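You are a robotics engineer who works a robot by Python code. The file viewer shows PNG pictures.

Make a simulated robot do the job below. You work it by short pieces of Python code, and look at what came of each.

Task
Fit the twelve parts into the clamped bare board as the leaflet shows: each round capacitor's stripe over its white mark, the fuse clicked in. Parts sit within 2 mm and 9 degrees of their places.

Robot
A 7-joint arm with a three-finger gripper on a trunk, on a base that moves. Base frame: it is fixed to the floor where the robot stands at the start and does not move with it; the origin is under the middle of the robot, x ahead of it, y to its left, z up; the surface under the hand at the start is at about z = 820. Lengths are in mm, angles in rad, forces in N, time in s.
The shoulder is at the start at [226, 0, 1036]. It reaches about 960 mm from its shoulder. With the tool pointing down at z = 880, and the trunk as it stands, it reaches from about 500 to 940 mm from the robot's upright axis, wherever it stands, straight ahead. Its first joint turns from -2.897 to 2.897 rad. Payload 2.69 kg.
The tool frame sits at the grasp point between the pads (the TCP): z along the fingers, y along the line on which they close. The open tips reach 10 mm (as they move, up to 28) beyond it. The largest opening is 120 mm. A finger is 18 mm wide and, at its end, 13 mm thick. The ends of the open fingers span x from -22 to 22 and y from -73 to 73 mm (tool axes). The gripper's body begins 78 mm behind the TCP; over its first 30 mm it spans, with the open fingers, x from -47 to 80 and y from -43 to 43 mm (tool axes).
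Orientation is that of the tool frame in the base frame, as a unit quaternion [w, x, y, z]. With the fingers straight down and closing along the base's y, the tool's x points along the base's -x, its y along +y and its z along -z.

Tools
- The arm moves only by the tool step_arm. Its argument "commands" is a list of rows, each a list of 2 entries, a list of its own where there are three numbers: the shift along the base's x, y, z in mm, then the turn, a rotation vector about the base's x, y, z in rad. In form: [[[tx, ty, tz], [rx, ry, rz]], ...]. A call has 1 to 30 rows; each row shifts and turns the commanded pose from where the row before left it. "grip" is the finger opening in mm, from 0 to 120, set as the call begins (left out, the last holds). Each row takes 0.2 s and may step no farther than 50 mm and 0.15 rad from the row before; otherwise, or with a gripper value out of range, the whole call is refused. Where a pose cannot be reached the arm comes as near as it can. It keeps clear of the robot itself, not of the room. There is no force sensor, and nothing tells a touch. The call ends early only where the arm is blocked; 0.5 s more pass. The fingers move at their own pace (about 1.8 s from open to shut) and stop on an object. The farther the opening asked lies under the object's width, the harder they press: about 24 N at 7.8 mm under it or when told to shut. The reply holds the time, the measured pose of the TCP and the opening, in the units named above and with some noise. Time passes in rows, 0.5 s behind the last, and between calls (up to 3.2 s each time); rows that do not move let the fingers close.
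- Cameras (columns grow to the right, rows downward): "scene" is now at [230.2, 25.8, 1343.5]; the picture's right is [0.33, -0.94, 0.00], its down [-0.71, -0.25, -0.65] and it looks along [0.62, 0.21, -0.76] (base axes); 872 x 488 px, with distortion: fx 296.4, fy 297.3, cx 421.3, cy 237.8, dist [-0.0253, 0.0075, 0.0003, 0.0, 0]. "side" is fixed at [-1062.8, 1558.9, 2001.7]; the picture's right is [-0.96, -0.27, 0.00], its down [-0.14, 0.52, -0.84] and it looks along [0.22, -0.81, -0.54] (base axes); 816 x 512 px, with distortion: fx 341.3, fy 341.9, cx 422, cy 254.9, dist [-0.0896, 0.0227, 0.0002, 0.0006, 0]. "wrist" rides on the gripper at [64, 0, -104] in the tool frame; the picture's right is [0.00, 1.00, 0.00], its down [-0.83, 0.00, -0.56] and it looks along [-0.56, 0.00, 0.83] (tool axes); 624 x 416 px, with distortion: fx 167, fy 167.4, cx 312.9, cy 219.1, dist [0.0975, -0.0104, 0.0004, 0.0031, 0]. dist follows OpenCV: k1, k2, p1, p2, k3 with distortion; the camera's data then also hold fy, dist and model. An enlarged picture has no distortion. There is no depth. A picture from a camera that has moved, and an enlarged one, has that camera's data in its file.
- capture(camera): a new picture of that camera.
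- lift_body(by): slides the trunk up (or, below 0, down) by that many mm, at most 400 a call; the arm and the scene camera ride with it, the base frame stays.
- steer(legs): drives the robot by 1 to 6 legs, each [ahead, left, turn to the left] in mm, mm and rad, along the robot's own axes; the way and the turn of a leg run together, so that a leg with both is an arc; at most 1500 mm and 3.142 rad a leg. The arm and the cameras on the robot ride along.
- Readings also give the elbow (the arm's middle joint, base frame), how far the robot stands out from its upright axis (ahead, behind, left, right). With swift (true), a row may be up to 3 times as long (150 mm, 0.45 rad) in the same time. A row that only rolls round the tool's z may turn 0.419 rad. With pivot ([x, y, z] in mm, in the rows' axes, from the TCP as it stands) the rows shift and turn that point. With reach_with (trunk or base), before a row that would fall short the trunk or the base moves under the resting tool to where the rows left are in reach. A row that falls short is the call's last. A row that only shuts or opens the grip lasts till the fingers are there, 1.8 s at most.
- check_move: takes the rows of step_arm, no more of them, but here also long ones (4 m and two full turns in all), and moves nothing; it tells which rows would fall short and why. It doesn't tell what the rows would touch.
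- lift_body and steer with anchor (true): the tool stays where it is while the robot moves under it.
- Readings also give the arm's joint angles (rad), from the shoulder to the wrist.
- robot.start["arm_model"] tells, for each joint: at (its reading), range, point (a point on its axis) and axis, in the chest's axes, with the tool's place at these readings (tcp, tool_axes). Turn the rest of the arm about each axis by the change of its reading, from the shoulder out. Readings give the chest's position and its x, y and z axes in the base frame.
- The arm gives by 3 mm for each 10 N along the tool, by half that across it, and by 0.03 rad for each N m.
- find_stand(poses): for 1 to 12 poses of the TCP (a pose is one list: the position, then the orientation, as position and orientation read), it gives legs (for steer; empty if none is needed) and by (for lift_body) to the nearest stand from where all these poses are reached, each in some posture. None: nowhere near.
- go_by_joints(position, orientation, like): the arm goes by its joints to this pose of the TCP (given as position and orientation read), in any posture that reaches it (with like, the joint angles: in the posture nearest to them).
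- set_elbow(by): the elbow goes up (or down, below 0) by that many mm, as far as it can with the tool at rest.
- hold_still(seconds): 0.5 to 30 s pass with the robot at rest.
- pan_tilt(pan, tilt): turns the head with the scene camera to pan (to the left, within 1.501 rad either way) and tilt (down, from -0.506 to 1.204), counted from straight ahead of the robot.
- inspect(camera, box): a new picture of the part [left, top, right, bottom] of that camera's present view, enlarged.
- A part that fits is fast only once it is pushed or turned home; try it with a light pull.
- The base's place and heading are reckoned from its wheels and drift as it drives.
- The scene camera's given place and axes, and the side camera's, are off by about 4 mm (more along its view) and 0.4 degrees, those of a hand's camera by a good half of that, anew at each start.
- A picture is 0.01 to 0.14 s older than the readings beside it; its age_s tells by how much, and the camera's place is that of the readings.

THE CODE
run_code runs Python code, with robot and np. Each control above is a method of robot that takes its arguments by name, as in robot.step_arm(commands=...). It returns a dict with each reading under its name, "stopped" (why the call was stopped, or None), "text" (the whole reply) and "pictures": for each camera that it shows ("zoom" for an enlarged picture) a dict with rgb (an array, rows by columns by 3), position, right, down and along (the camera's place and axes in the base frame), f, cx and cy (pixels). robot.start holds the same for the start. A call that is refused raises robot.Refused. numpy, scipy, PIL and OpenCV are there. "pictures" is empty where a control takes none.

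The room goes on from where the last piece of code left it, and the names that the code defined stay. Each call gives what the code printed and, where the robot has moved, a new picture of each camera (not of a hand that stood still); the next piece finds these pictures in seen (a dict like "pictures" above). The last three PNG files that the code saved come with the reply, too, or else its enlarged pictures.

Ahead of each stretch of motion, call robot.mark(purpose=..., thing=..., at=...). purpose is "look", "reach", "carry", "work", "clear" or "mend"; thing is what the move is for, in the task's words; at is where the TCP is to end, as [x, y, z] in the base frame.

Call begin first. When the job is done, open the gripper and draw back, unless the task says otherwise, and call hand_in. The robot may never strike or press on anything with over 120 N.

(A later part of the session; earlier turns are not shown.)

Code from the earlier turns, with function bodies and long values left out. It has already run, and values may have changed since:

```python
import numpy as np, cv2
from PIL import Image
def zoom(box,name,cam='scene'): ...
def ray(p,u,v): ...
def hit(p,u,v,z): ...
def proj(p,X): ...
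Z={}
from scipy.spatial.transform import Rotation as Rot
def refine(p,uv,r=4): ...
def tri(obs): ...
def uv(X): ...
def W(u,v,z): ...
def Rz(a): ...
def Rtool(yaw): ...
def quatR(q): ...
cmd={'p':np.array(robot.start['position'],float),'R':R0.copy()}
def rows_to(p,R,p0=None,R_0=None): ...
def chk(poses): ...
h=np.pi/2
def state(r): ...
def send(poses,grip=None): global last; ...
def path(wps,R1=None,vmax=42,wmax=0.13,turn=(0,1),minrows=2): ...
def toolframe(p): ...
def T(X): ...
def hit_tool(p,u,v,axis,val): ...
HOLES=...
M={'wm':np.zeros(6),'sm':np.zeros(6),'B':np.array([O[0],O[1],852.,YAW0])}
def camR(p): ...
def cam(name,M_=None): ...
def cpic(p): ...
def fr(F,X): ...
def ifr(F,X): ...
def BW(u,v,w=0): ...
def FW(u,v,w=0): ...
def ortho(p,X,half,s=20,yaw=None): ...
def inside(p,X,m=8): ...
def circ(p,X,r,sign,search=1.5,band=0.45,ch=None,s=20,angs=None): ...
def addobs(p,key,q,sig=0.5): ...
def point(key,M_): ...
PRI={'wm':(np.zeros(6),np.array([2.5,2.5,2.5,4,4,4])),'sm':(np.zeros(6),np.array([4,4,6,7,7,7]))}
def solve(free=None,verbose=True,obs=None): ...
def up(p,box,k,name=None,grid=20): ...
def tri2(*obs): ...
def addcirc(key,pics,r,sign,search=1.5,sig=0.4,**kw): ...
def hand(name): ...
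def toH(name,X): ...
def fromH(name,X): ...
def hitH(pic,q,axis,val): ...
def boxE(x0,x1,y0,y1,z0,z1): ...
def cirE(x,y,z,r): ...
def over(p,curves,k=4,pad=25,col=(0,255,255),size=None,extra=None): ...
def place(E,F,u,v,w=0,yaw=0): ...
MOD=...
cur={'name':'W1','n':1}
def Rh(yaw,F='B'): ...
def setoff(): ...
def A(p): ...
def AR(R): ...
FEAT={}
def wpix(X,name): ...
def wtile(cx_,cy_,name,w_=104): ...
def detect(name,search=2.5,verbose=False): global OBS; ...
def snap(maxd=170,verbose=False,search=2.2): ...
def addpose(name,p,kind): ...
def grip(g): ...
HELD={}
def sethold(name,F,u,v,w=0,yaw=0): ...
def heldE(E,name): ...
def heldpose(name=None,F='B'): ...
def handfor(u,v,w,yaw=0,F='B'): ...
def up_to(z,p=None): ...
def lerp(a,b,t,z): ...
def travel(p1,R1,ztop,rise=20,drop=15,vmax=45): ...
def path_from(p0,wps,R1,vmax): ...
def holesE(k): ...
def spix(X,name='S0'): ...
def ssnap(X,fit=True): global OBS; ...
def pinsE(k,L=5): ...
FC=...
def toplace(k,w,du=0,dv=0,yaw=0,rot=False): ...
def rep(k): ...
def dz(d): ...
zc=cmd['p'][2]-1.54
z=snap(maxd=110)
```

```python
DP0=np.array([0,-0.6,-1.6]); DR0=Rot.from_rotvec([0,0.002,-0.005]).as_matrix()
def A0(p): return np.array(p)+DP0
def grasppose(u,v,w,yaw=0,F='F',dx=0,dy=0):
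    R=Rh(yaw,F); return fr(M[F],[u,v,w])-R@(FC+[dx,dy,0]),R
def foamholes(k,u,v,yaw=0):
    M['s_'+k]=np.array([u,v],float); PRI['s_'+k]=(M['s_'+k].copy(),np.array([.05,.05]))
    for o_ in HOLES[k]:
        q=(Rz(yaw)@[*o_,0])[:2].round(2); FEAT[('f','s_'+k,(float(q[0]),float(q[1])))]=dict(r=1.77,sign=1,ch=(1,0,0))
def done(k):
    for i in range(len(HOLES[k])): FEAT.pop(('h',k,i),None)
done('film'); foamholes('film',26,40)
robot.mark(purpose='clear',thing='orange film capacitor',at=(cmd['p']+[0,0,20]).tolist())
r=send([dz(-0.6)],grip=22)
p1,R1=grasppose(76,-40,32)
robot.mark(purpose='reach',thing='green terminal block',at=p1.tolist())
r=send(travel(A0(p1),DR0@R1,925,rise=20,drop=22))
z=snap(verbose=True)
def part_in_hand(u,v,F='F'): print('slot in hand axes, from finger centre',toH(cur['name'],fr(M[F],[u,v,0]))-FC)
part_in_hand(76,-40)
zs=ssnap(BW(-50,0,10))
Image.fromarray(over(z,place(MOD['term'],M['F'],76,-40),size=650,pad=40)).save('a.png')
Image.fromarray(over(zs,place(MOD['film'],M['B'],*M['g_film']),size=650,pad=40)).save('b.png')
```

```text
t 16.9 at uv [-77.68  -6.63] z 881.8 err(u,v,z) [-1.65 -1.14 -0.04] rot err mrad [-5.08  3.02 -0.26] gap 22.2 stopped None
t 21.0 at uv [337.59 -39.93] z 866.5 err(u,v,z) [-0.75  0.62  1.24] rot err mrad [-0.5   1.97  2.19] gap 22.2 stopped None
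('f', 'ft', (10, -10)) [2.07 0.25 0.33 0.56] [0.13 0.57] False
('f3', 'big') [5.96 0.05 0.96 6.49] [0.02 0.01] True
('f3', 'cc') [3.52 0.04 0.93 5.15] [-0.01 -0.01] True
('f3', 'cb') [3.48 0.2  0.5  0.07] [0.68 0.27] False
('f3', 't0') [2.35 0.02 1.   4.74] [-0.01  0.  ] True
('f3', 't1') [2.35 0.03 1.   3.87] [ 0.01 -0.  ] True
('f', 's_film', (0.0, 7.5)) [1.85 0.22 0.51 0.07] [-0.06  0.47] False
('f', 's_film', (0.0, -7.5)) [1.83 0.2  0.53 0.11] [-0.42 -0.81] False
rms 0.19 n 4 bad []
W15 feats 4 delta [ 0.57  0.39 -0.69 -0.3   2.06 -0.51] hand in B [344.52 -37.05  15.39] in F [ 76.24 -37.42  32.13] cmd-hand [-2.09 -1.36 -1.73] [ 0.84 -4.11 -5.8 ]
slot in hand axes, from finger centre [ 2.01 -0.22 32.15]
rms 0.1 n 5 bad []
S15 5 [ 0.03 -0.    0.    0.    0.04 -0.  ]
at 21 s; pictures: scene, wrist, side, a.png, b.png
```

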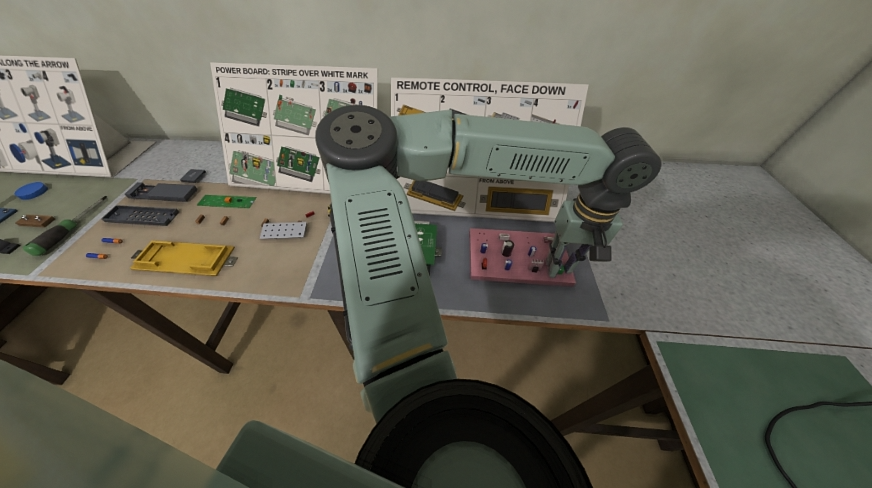

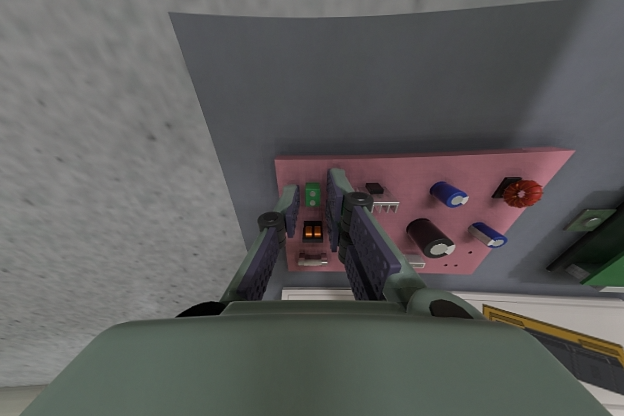

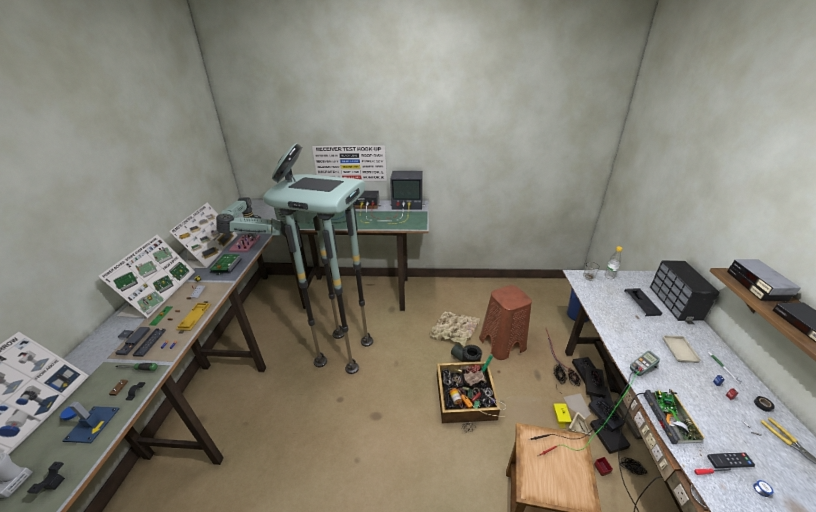

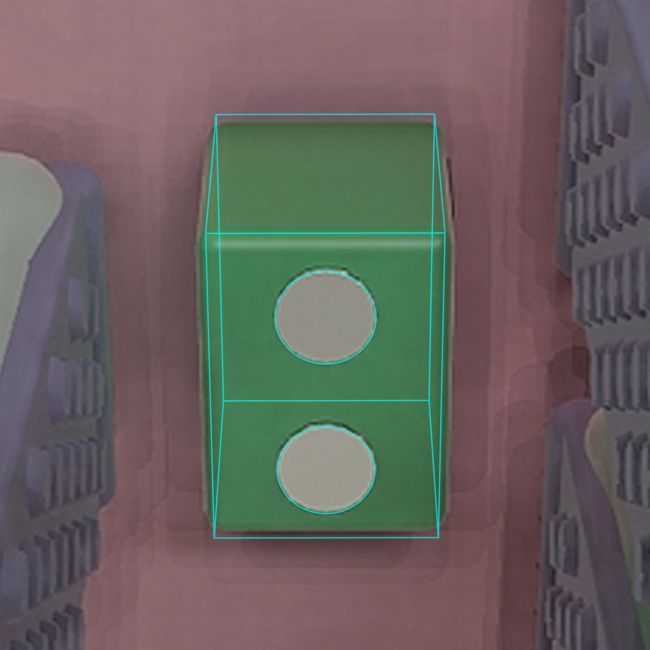

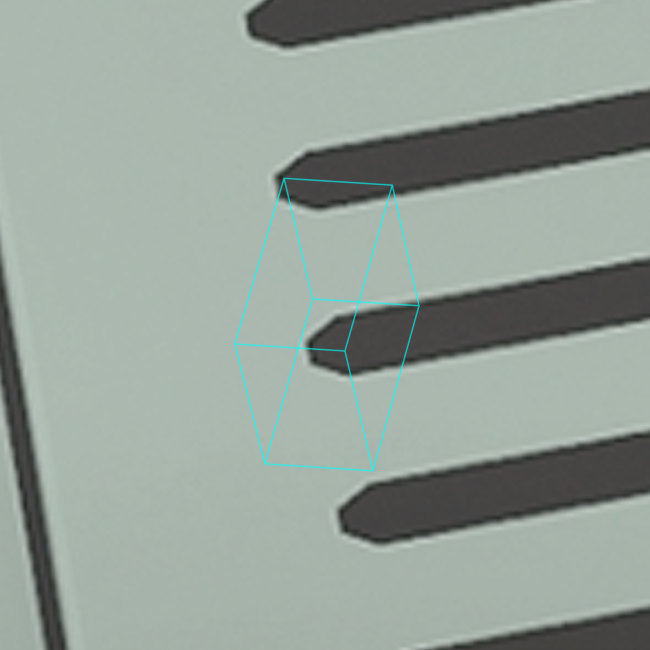

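```python
MOD['term']=boxE(-6,6,-7.5,7.5,0,15)+cirE(0,4,15.45,2.35)+cirE(0,-4,15.45,2.35)
FEAT.pop(('f3','t0'));FEAT.pop(('f3','t1'))
p1,R1=grasppose(76,-40,32)
r=send([(A(p1),cmd['R'])])
r=grip(0)
z=snap(maxd=200,verbose=True)
part_in_hand(76,-40); sethold(cur['name'],M['F'],76,-40)
def heldcirc(z,X,r_,sign=-1,ch=(1,0,0),search=2):
    Xw=heldE([np.array([X],float)],z['pose'])[0][0]; c=circ(z,Xw,r_,sign,search,ch=ch)
    p,R=hand(z['pose']); d=((c[0]-Xw)@R)@HELD['R']; print('circle',X,'off (part axes)',d,'r,rms,share',np.round(c[1:4],2)); return d
heldcirc(z,(0,4,15.42),2.35);heldcirc(z,(0,-4,15.42),2.35)
Image.fromarray(over(z,heldE(MOD['term'],cur['name']),size=650,pad=40)).save('a.png')
```

```text
t 21.6 at uv [337.52 -42.18] z 866.9 err(u,v,z) [-1.03  0.57  1.77] rot err mrad [-2.49  1.72  2.19] gap 22.2 stopped None
t 22.4 at uv [337.52 -42.18] z 866.9 err(u,v,z) [-1.03  0.57  1.77] rot err mrad [-2.49  1.72  2.19] gap 12.1 stopped None
('f', 'ft', (-10, -10)) [1.76 0.02 1.   4.3 ] [ 0.01 -0.01] True
('f', 'ft', (10, -10)) [1.89 0.26 0.49 0.07] [ 0.73 -0.49] False
('f3', 'big') [5.97 0.05 0.93 6.18] [0.02 0.04] True
('f3', 'ca') [3.54 0.03 0.83 5.74] [ 0.   -0.01] True
('f3', 'cc') [3.51 0.04 0.94 5.73] [-0.02 -0.03] True
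('f3', 'cb') [3.64 0.23 0.43 0.07] [0.43 0.17] False
('f', 's_film', (0.0, 7.5)) [1.9  0.18 0.51 0.13] [-0.61  0.13] False
('f', 's_film', (0.0, -7.5)) [1.76 0.21 0.43 0.08] [-0.56 -0.29] False
rms 0.42 n 4 bad []
W16 feats 4 delta [-0.73  0.67  0.94  0.57  0.62  1.52] hand in B [344.88 -39.67  15.37] in F [ 76.6  -40.04  32.11] cmd-hand [-1.73 -1.1  -1.85] [ 2.07 -0.98 -5.62]
slot in hand axes, from finger centre [-0.52  0.2  32.11]
held [-0.15  0.64 32.11] [-179.81   -0.07  -89.96]
circle (0, 4, 15.42) off (part axes) [ 0.3 -0.1 -0. ] r,rms,share [2.36 0.02 1.  ]
circle (0, -4, 15.42) off (part axes) [ 0.27 -0.11 -0.  ] r,rms,share [2.36 0.03 1.  ]
at 22 s; pictures: scene, wrist, side, a.png
```

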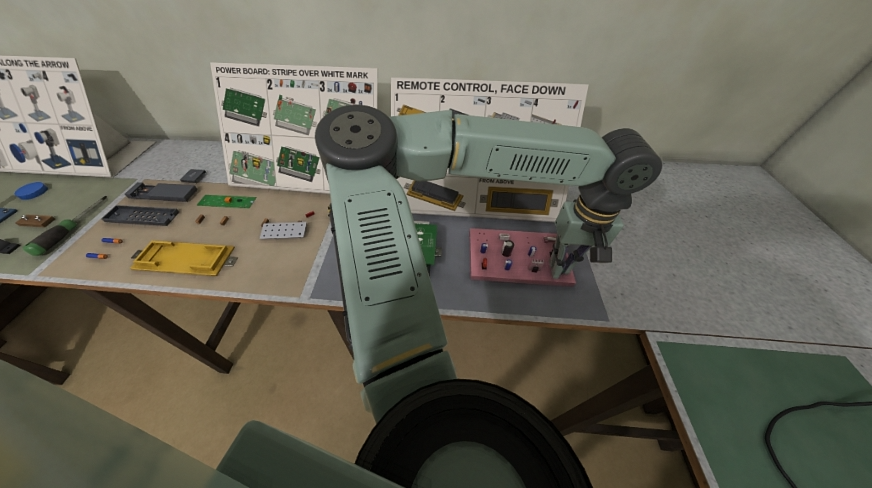

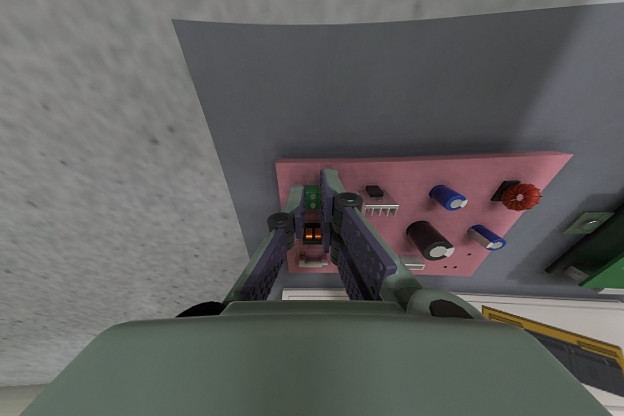

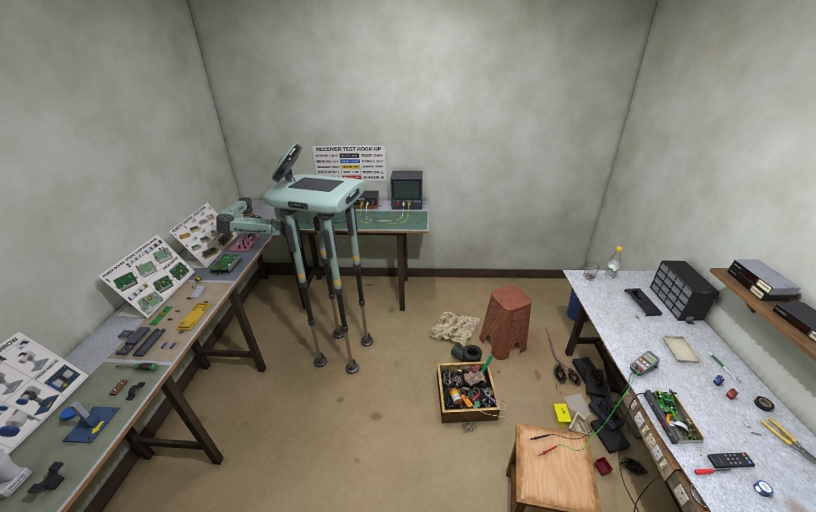

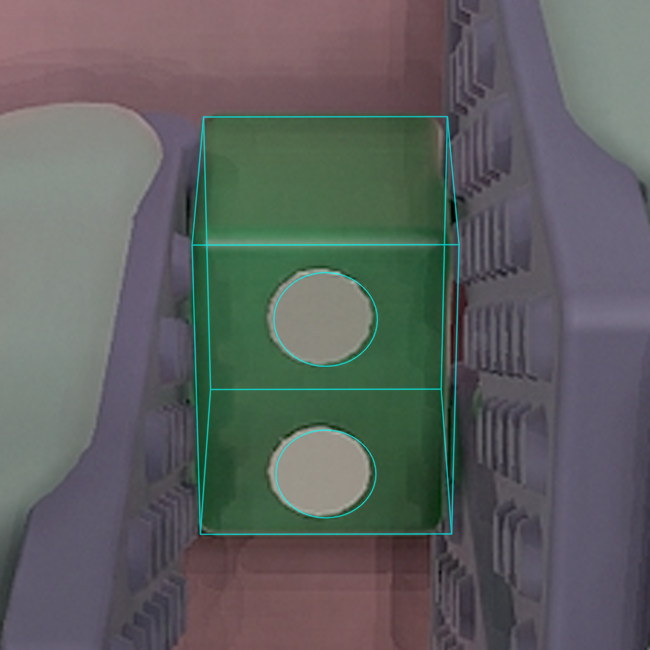

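```python
def shift(d): HELD['p']=HELD['p']+HELD['R']@np.array(d,float)
shift([0.28,-0.1,0]); foamholes('term',76,-40)
p1,R1=handfor(*M['g_term'],9)
robot.mark(purpose='carry',thing='green terminal block',at=handfor(*M['g_term'],0)[0].tolist())
r=send(travel(A0(p1),cmd['R'],925,rise=22))
z=snap(maxd=120); rep('term')
heldcirc(z,(0,4,15.42),2.35);heldcirc(z,(0,-4,15.42),2.35)
zs=ssnap(BW(-50,10,10))
def both(k,E=None,size=650):
    E=(MOD[k] if E is None else E)+pinsE(k)
    Image.fromarray(np.hstack([over(zs,heldE(E,cur['name']),size=size,pad=30,extra=holesE(k)),over(z,heldE(E,cur['name']),size=size,pad=30,extra=holesE(k))])).save('a.png')
both('term'); Image.fromarray(zs['rgb']).save('b.png')
```

```text
t 26.4 at uv [-78.9   30.24] z 892.0 err(u,v,z) [-2.11  0.35  0.88] rot err mrad [-0.5   1.97  2.19] gap 12.1 stopped None
rms 0.32 n 18 bad []
W17 feats 18 delta [-0.32  1.51 -0.15  0.91  0.16  0.01] hand in B [-71.74  33.26  41.07] in F [-340.05   32.66   57.82] cmd-hand [-0.29 -2.29 -1.56] [-1.52 -1.36 -5.69]
part off place (u,v,w) [-1.68  0.72  8.96] angles [ 0.03  0.2  -0.03]
circle (0, 4, 15.42) off (part axes) [0.02 0.02 0.  ] r,rms,share [2.36 0.02 1.  ]
circle (0, -4, 15.42) off (part axes) [-0.01  0.02 -0.  ] r,rms,share [2.35 0.03 1.  ]
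rms 0.19 n 25 bad []
S17 25 [ 0.05 -0.05 -0.09  0.03  0.04 -0.  ]
at 26 s; pictures: scene, wrist, side, a.png, b.png
```

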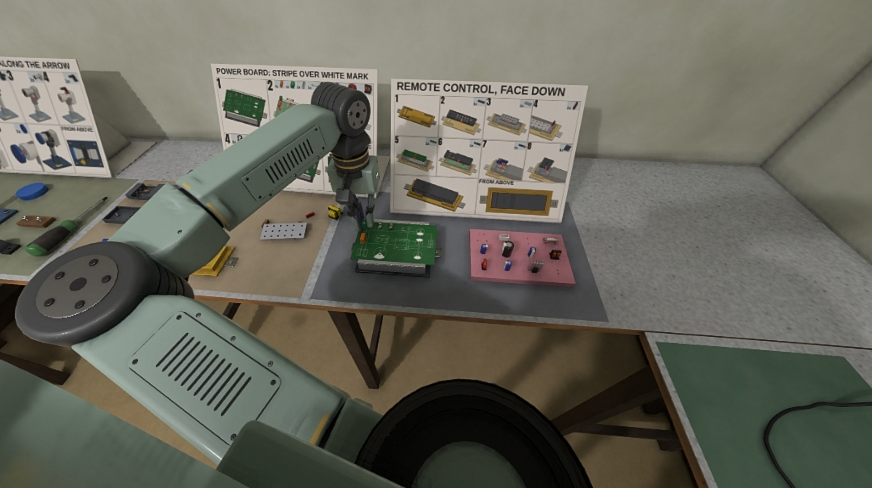

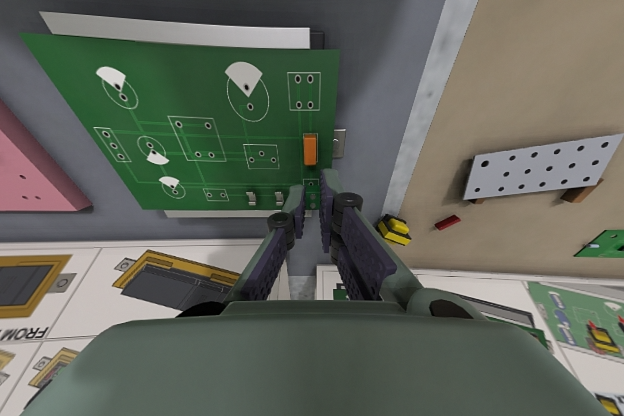

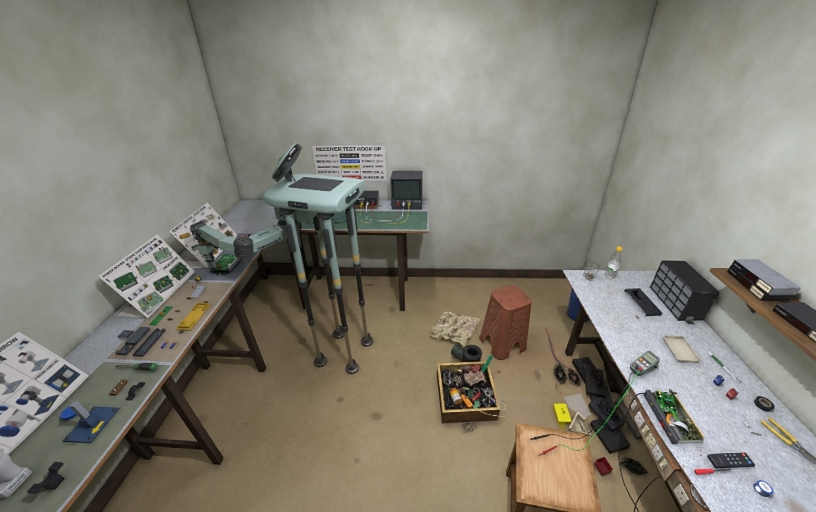

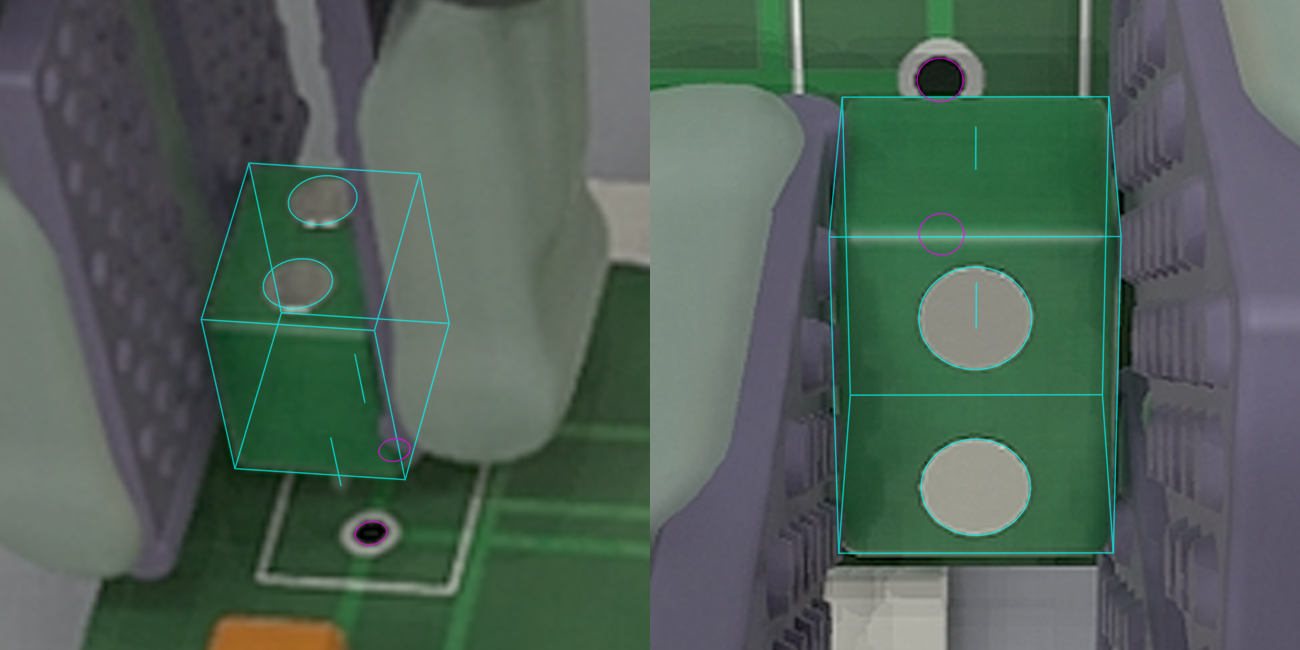

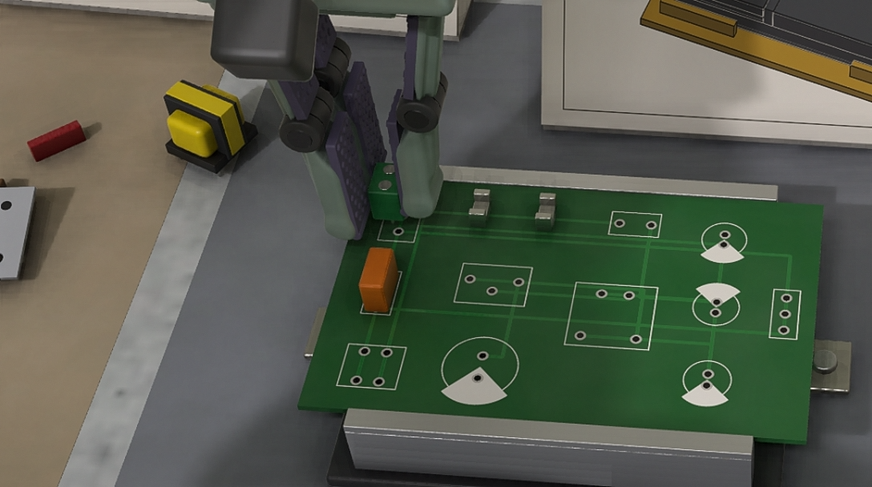

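```python
Z['clip17']=wtile(*wpix(BW(-28,37,4),cur['name']),cur['name']); Z['clipS']=zs
Z['tr17']=wtile(396,230,cur['name']); Z['trS']=zs
Image.fromarray(np.hstack([Z['clip17']['rgb'],Z['tr17']['rgb']])).save('b.png')
def lat(k): return np.linalg.norm(heldpose()[0][:2]-M['g_'+k])
def insert(k,thing,yaw=0,L=5,tol=0.75,maxd=130):
    global z
    for i in range(3):
        if lat(k)<=(1.0 if i==0 else tol): break
        send([toplace(k,L+1.2,yaw=yaw)]); z=snap(maxd=maxd); rep(k)
    if lat(k)>1.0: print('not lined up'); return
    robot.mark(purpose='work',thing=thing,at=handfor(*M['g_'+k],0,yaw)[0].tolist())
    send([toplace(k,w,yaw=yaw) for w in (L+0.3,L-2.2,0.5,-2)]); z=snap(maxd=maxd); rep(k)
insert('term','green terminal block')
heldcirc(z,(0,4,15.42),2.35);heldcirc(z,(0,-4,15.42),2.35)
zs=ssnap(BW(-50,10,10)); both('term')
```

```text
t 27.0 at uv [-77.09  28.85] z 889.6 err(u,v,z) [-1.98 -0.32  1.25] rot err mrad [-0.5   1.97  2.19] gap 12.1 stopped None
rms 0.21 n 20 bad []
W18 feats 20 delta [-0.94  0.15 -0.72 -0.56 -0.57 -1.4 ] hand in B [-69.19  32.06  38.7 ] in F [-337.51   31.46   55.44] cmd-hand [-0.05 -1.33 -1.95] [-1.53 -1.2  -5.74]
part off place (u,v,w) [ 0.87 -0.47  6.59] angles [ 0.04  0.2  -0.03]
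t 27.7 at uv [-77.56  31.03] z 888.5 err(u,v,z) [-1.58  1.39  0.54] rot err mrad [-0.5   1.97  2.19] gap 12.1 stopped None
rms 0.32 n 20 bad []
W19 feats 20 delta [-0.91  0.   -0.41  1.63 -0.95 -1.03] hand in B [-70.    33.    37.64] in F [-338.32   32.4    54.38] cmd-hand [-0.51 -1.4  -1.28] [-1.61 -1.59 -5.22]
part off place (u,v,w) [0.05 0.46 5.53] angles [ 0.02  0.21 -0.06]
t 28.7 at uv [-76.48  28.79] z 881.9 err(u,v,z) [-0.46 -0.39  1.46] rot err mrad [1.73 0.23 2.18] gap 12.1 stopped None
rms 0.28 n 20 bad []
W20 feats 20 delta [-0.48  0.59 -1.04 -0.17  1.41  0.44] hand in B [-69.85  32.25  31.9 ] in F [-338.16   31.64   48.64] cmd-hand [-0.28 -1.12 -3.07] [-1.45  0.26 -5.57]
part off place (u,v,w) [ 0.23 -0.24 -0.21] angles [ 0.12  0.18 -0.04]
circle (0, 4, 15.42) off (part axes) [ 0.01  0.02 -0.  ] r,rms,share [2.36 0.02 1.  ]
circle (0, -4, 15.42) off (part axes) [-0.02  0.03 -0.  ] r,rms,share [2.35 0.03 1.  ]
rms 0.18 n 24 bad []
S20 24 [ 0.04 -0.03 -0.13  0.02  0.04  0.04]
at 29 s; pictures: scene, wrist, side, b.png, a.png
```

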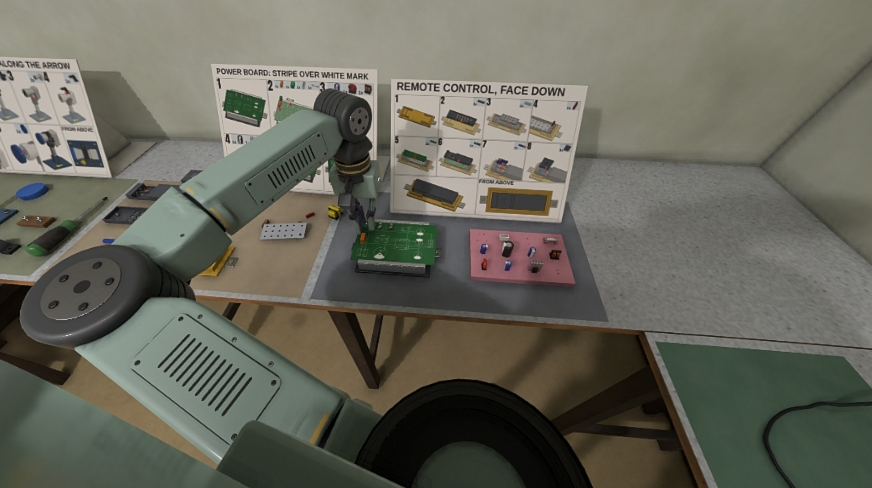

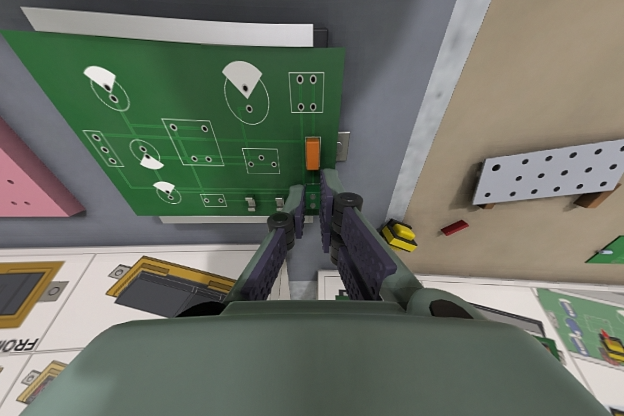

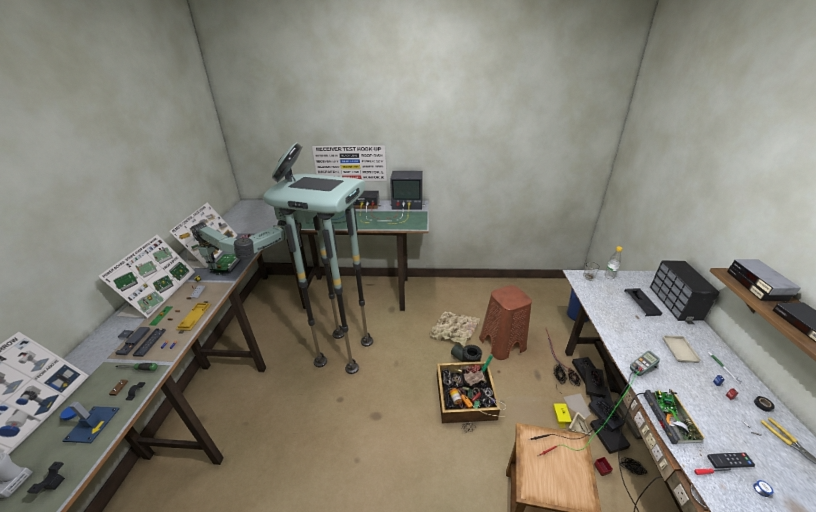

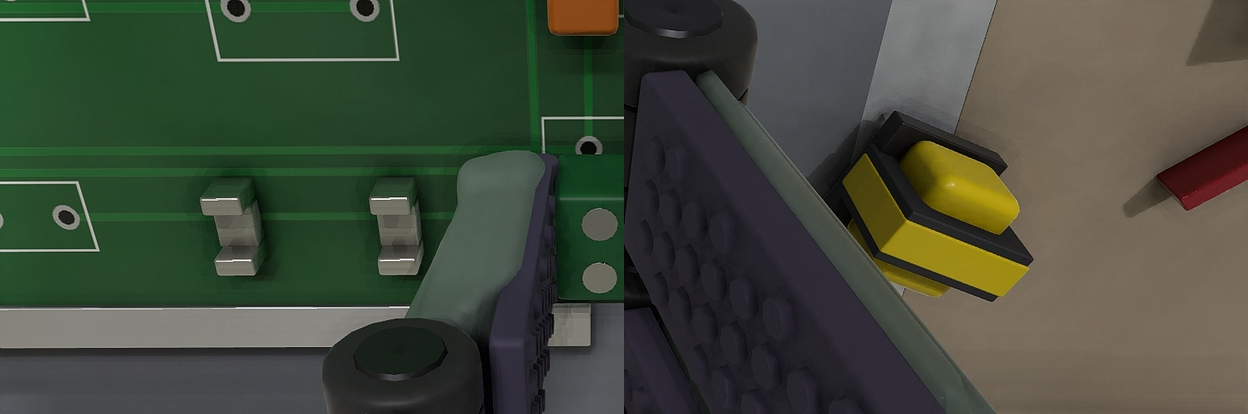

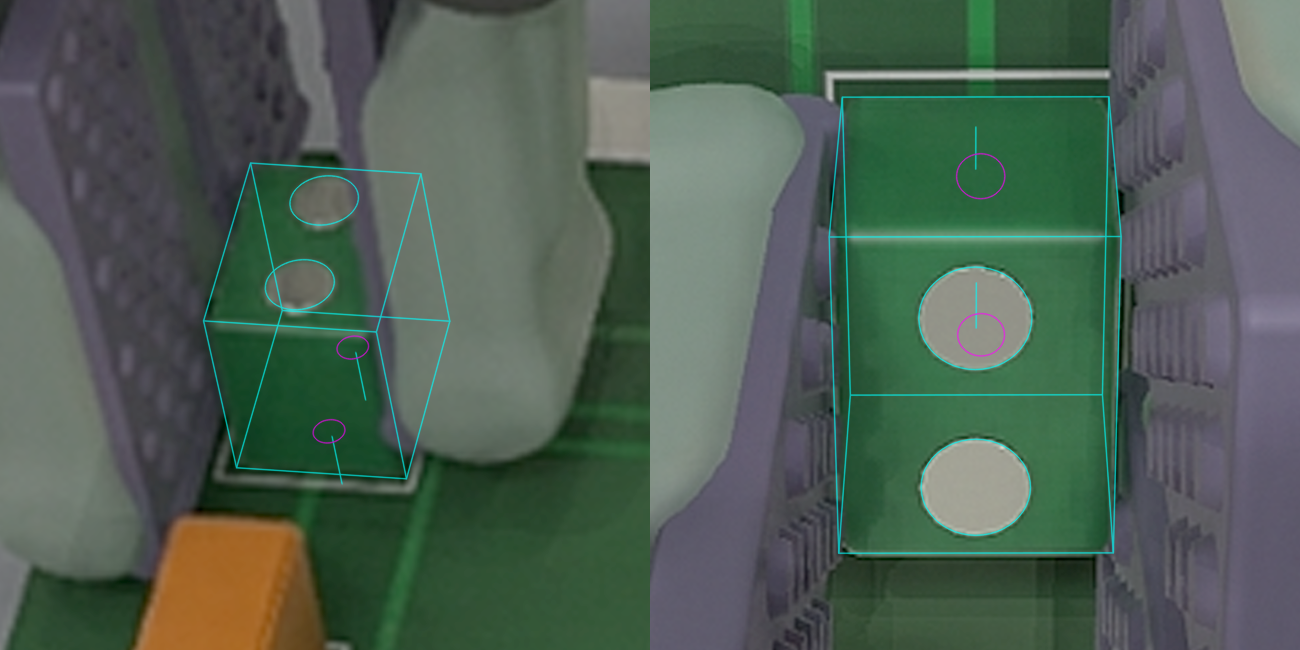

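```python
done('term')
def release(thing,g):
    robot.mark(purpose='clear',thing=thing,at=(cmd['p']+[0,0,20]).tolist())
    return send([dz(1.0)],grip=g)
release('green terminal block',19)
p1,R1=grasppose(-29,40,31,h)
robot.mark(purpose='reach',thing='white connector',at=p1.tolist())
r=send(travel(A0(p1)+[0,0,16],DR0@R1,925,rise=20,drop=10))
z=snap(verbose=True)
part_in_hand(-29,40)
Image.fromarray(over(z,place(MOD['conn'],M['F'],-29,40,0,h),size=650,pad=40)).save('a.png')
```

```text
t 29.4 at uv [-77.62  29.6 ] z 880.9 err(u,v,z) [-1.59  0.42 -0.54] rot err mrad [1.73 0.23 2.18] gap 19.1 stopped None
t 32.8 at uv [232.35  41.68] z 880.1 err(u,v,z) [ 0.05  2.44 -0.16] rot err mrad [ 4.03 -0.07  0.49] gap 19.1 stopped None
('f', 'ft', (-5, 10)) [1.76 0.02 1.   6.38] [0.02 0.  ] True
('f', 'ft', (5, 10)) [1.76 0.01 1.   6.56] [ 0.02 -0.  ] True
('f', 'ft', (-10, -10)) [1.77 0.02 1.   6.22] [0.01 0.02] True
('f', 'ft', (10, -10)) [1.76 0.11 0.86 5.32] [0.01 0.  ] True
('f3', 'big') [5.96 0.04 0.53 8.68] [-0.03  0.01] False
('f3', 'ca') [3.58 0.25 0.33 0.18] [0.64 0.11] False
('f3', 'cc') [3.49 0.03 1.   8.91] [ 0.01 -0.04] True
('f3', 'cb') [ 3.49  0.02  1.   10.14] [-0.  0.] True
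('f', 's_film', (0.0, 7.5)) [1.77 0.01 1.   6.68] [-0.01  0.  ] True
('f', 's_film', (0.0, -7.5)) [1.77 0.01 1.   6.44] [-0.02  0.  ] True
rms 0.31 n 8 bad []
W21 feats 8 delta [-0.81  0.56 -0.7   0.58  0.84 -0.32] hand in B [237.57  43.15  30.17] in F [-30.75  42.72  46.91] cmd-hand [-1.85 -2.51 -1.51] [-4.18  0.52 -4.4 ]
slot in hand axes, from finger centre [ 1.59  2.26 46.91]
at 33 s; pictures: scene, wrist, side, a.png
```

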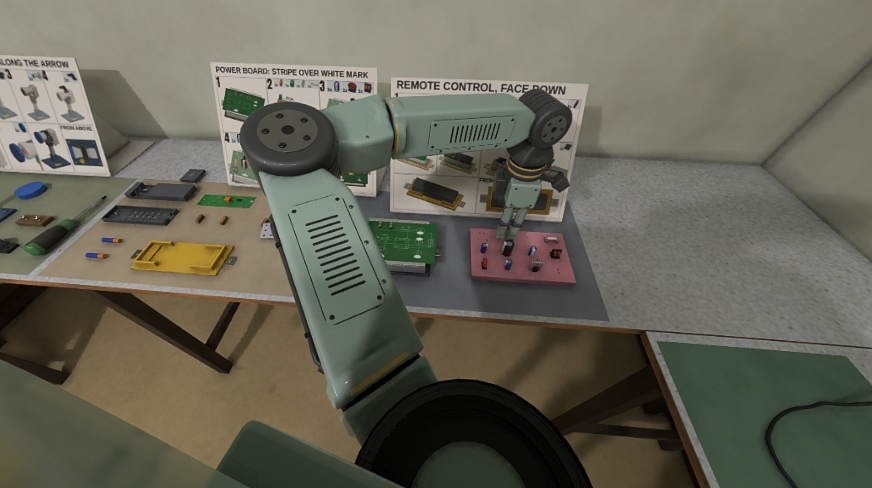

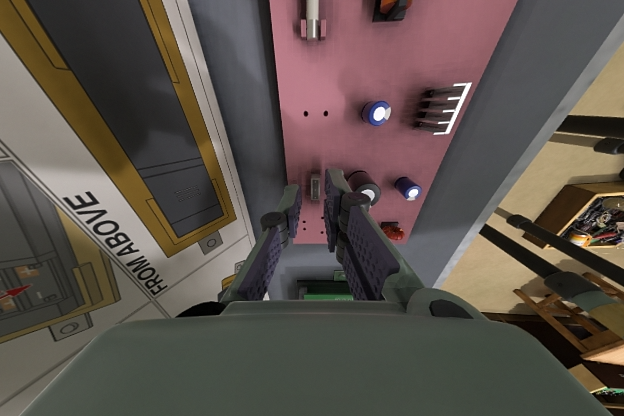

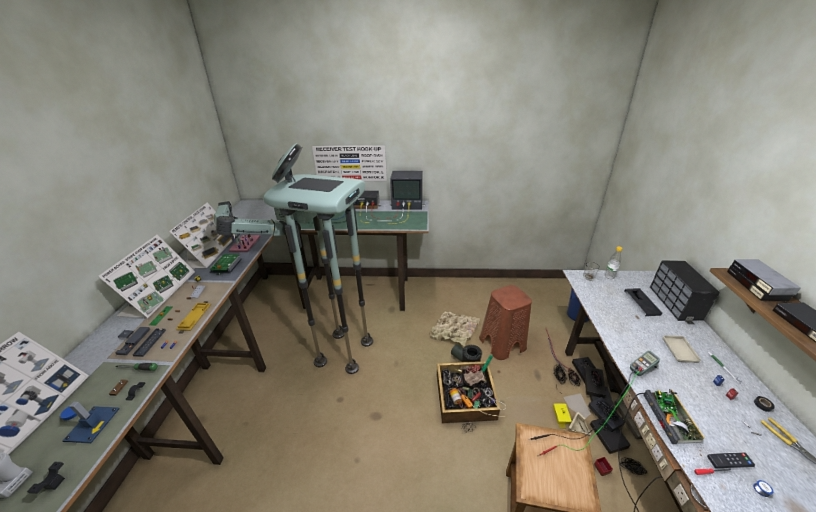

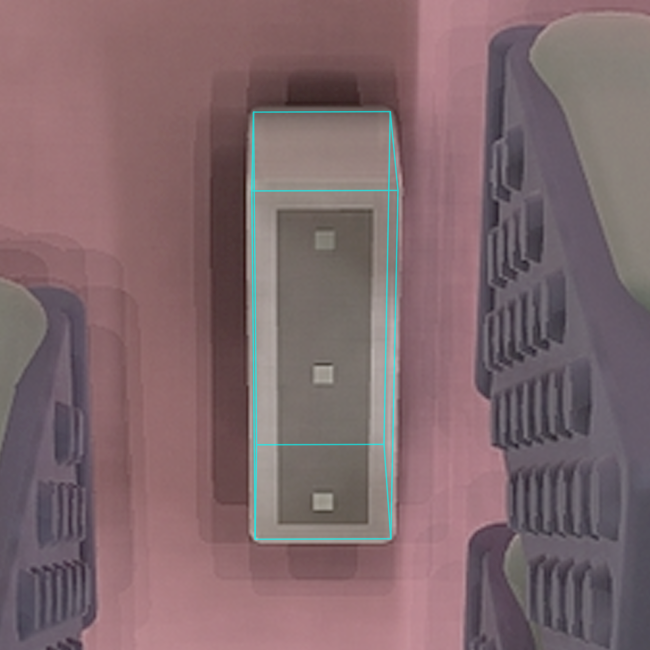

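```python
MOD['conn']=boxE(-4,4,-10.25,10.25,0,12)+[e for y in(-7.5,0,7.5) for e in boxE(-.5,.5,y-.5,y+.5,12.3,12.4)[1:2]]
Z['fu21']=wtile(313,30,cur['name']);Z['sk21']=wtile(440,108,cur['name']);Z['ch21']=wtile(390,20,cur['name'])
Image.fromarray(np.hstack([Z['fu21']['rgb'],Z['sk21']['rgb']])).save('b.png')
GAIN=0.8
def AG(p):
    q=A(p); q[:2]=cmd['p'][:2]+GAIN*(q[:2]-cmd['p'][:2]); return q
def toplace(k,w,du=0,dv=0,yaw=0,rot=False):
    p1,R1=handfor(M['g_'+k][0]+du,M['g_'+k][1]+dv,w,yaw)
    if not rot:
        p1=BW(M['g_'+k][0]+du,M['g_'+k][1]+dv,w)-hand(cur['name'])[1]@HELD['p']; return AG(p1),cmd['R']
    return AG(p1),AR(R1)
def descend(p1,R=None):
    q=AG(p1); R=cmd['R'] if R is None else R; z0=cmd['p'][2]
    return send([(up_to(z0+(q[2]-z0)*f,q),R) for f in (0.25,0.7,1)])
r=descend(p1)
z=snap(); part_in_hand(-29,40)
d=toH(cur['name'],FW(-29,40))-FC
if abs(d[1])<0.95 and abs(d[0])<1.6:
    grip(0); z=snap(); sethold(cur['name'],M['F'],-29,40,0,h)
    Image.fromarray(over(z,heldE(MOD['conn'],cur['name']),size=650,pad=40)).save('a.png')
```

```text
t 33.8 at uv [233.06  36.02] z 865.5 err(u,v,z) [-0.36 -1.4   1.15] rot err mrad [ 1.57 -3.23 -2.31] gap 19.1 stopped None
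rms 0.34 n 8 bad []
W22 feats 8 delta [-0.76  1.46 -0.24 -1.65  0.24 -0.51] hand in B [239.09  39.35  14.1 ] in F [-29.22  38.92  30.84] cmd-hand [-0.04 -1.6  -1.36] [-2.97  1.35 -2.33]
slot in hand axes, from finger centre [-0.05 -1.52 30.84]
at 34 s; pictures: scene, wrist, side, b.png
```

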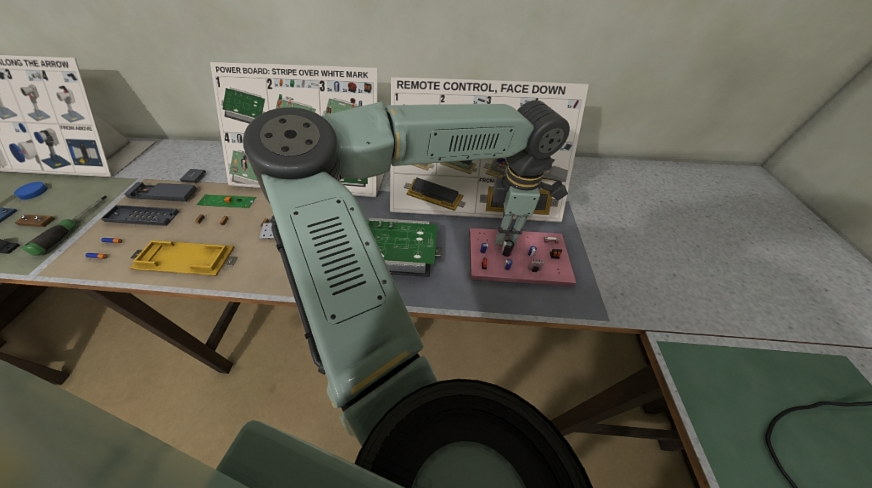

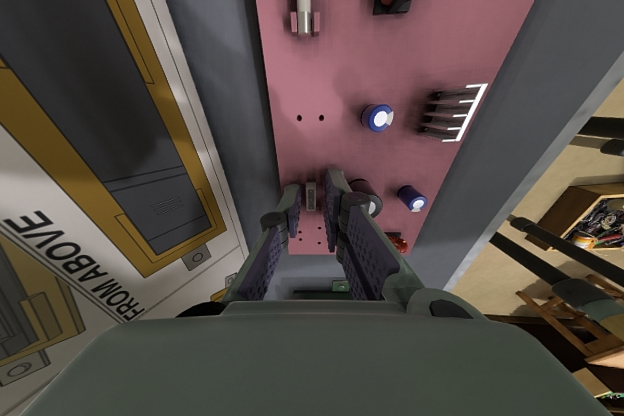

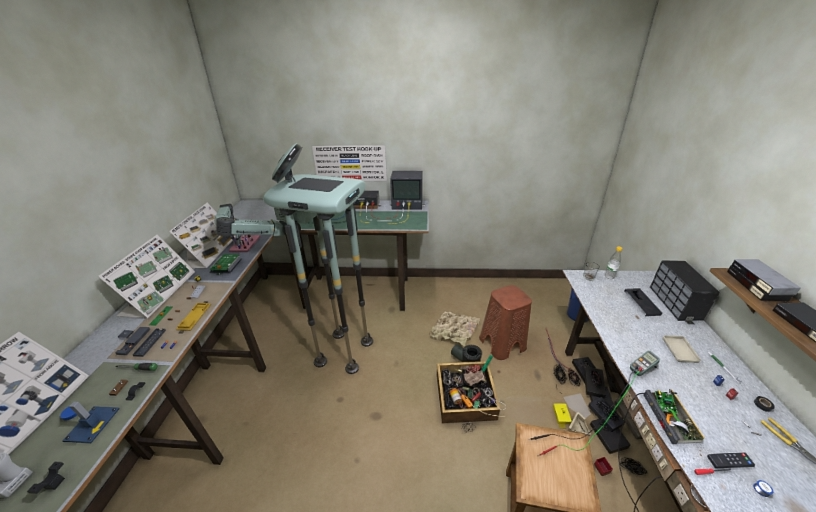

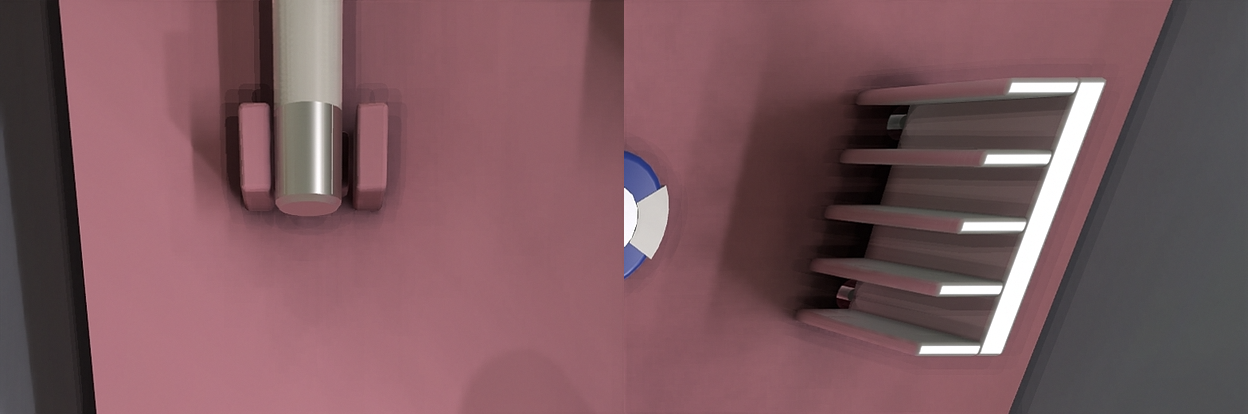

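```python
def closeon(p1,g=0,gain=0.6):
    q=A(p1); q[:2]=cmd['p'][:2]+gain*(q[:2]-cmd['p'][:2]); q[2]=cmd['p'][2]
    return send([(q,cmd['R']),(q,cmd['R'])],grip=g)
closeon(p1); z=snap(); part_in_hand(-29,40); sethold(cur['name'],M['F'],-29,40,0,h)
Image.fromarray(over(z,heldE(MOD['conn'],cur['name']),size=650,pad=40)).save('a.png')
```

```text
t 34.8 at uv [233.04  36.34] z 865.4 err(u,v,z) [-0.29 -2.    1.05] rot err mrad [ 1.57 -3.23 -2.31] gap 7.9 stopped None
rms 0.3 n 5 bad []
W23 feats 5 delta [-0.68  1.28 -0.3  -2.66 -0.48 -0.3 ] hand in B [239.14  39.66  14.01] in F [-29.18  39.23  30.75] cmd-hand [ 0.51 -1.32 -1.26] [-4.21  2.46 -1.99]
slot in hand axes, from finger centre [-0.07 -1.17 30.75]
held [ 0.3  -0.73 30.75] [179.77  -0.09 -90.17]
at 35 s; pictures: scene, wrist, side, a.png
```

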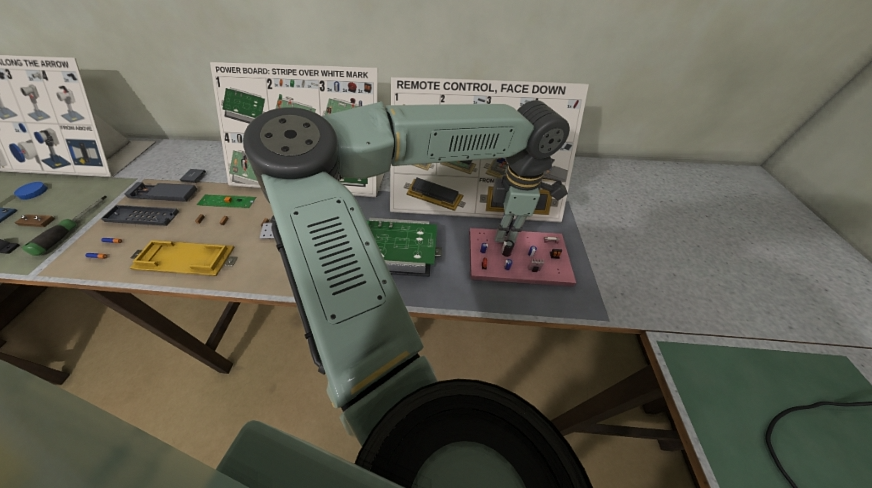

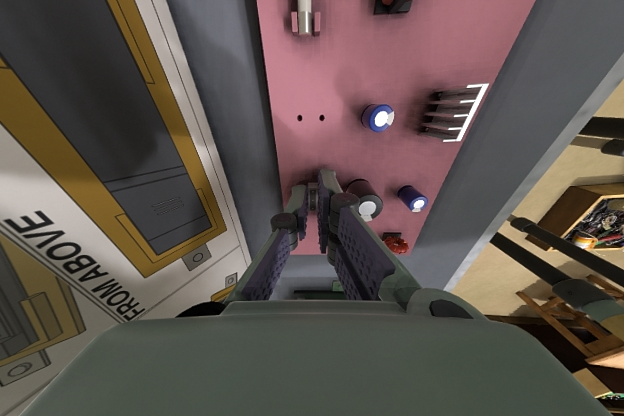

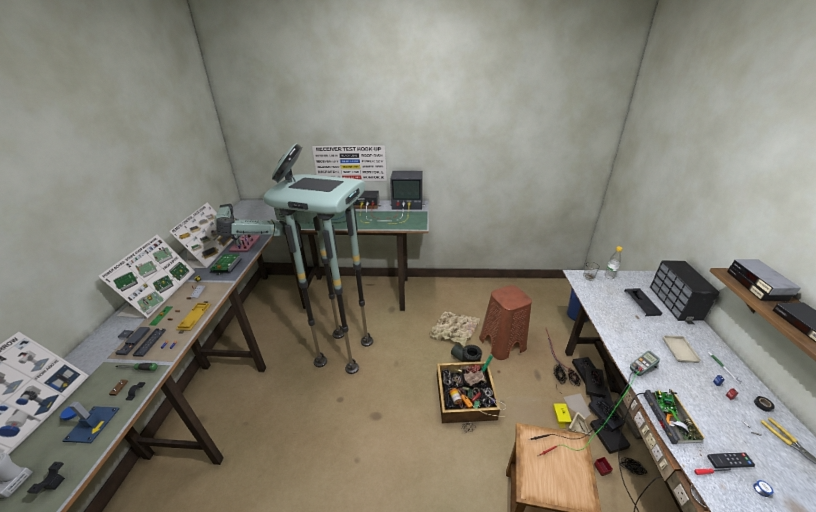

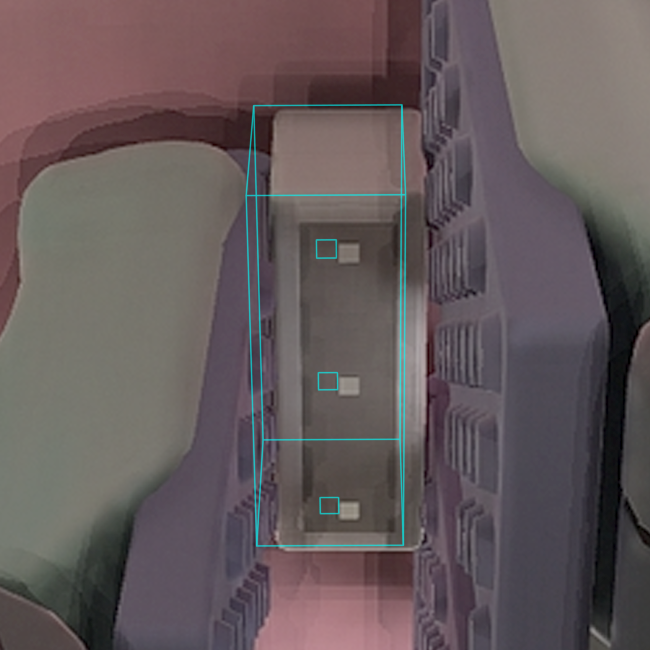

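```python
RSQ=np.array([[0,-1,0],[-1,0,0],[0,0,-1.]])
HELD['p']=np.array([0.08,0.37,30.75]); HELD['R']=RSQ.copy(); foamholes('conn',-29,40,h)
p1,R1=handfor(*M['g_conn'],9)
robot.mark(purpose='carry',thing='white connector',at=handfor(*M['g_conn'],0)[0].tolist())
r=send(travel(A0(p1)+[0,-0.8,0],DR0@R1,918,rise=24))
z=snap(maxd=150); rep('conn')
zs=ssnap(BW(30,0,10)); both('conn')
```

```text
t 38.2 at uv [69.85 -2.08] z 891.0 err(u,v,z) [-1.29 -0.28  1.25] rot err mrad [-1.01  5.94 -2.35] gap 7.9 stopped None
rms 0.52 n 23 bad []
W24 feats 23 delta [-0.95  0.95  0.15 -0.94  1.72 -0.69] hand in B [76.91  0.38 40.35] in F [-191.38   -0.14   57.09] cmd-hand [ 0.18 -1.31 -2.2 ] [-0.1  -5.11 -2.  ]
part off place (u,v,w) [-0.01 -0.41  9.6 ] angles [-0.39  0.11 -0.17]
rms 0.41 n 21 bad []
S24 21 [ 0.    0.    0.15  0.03 -0.09  0.12]
at 38 s; pictures: scene, wrist, side, a.png
```

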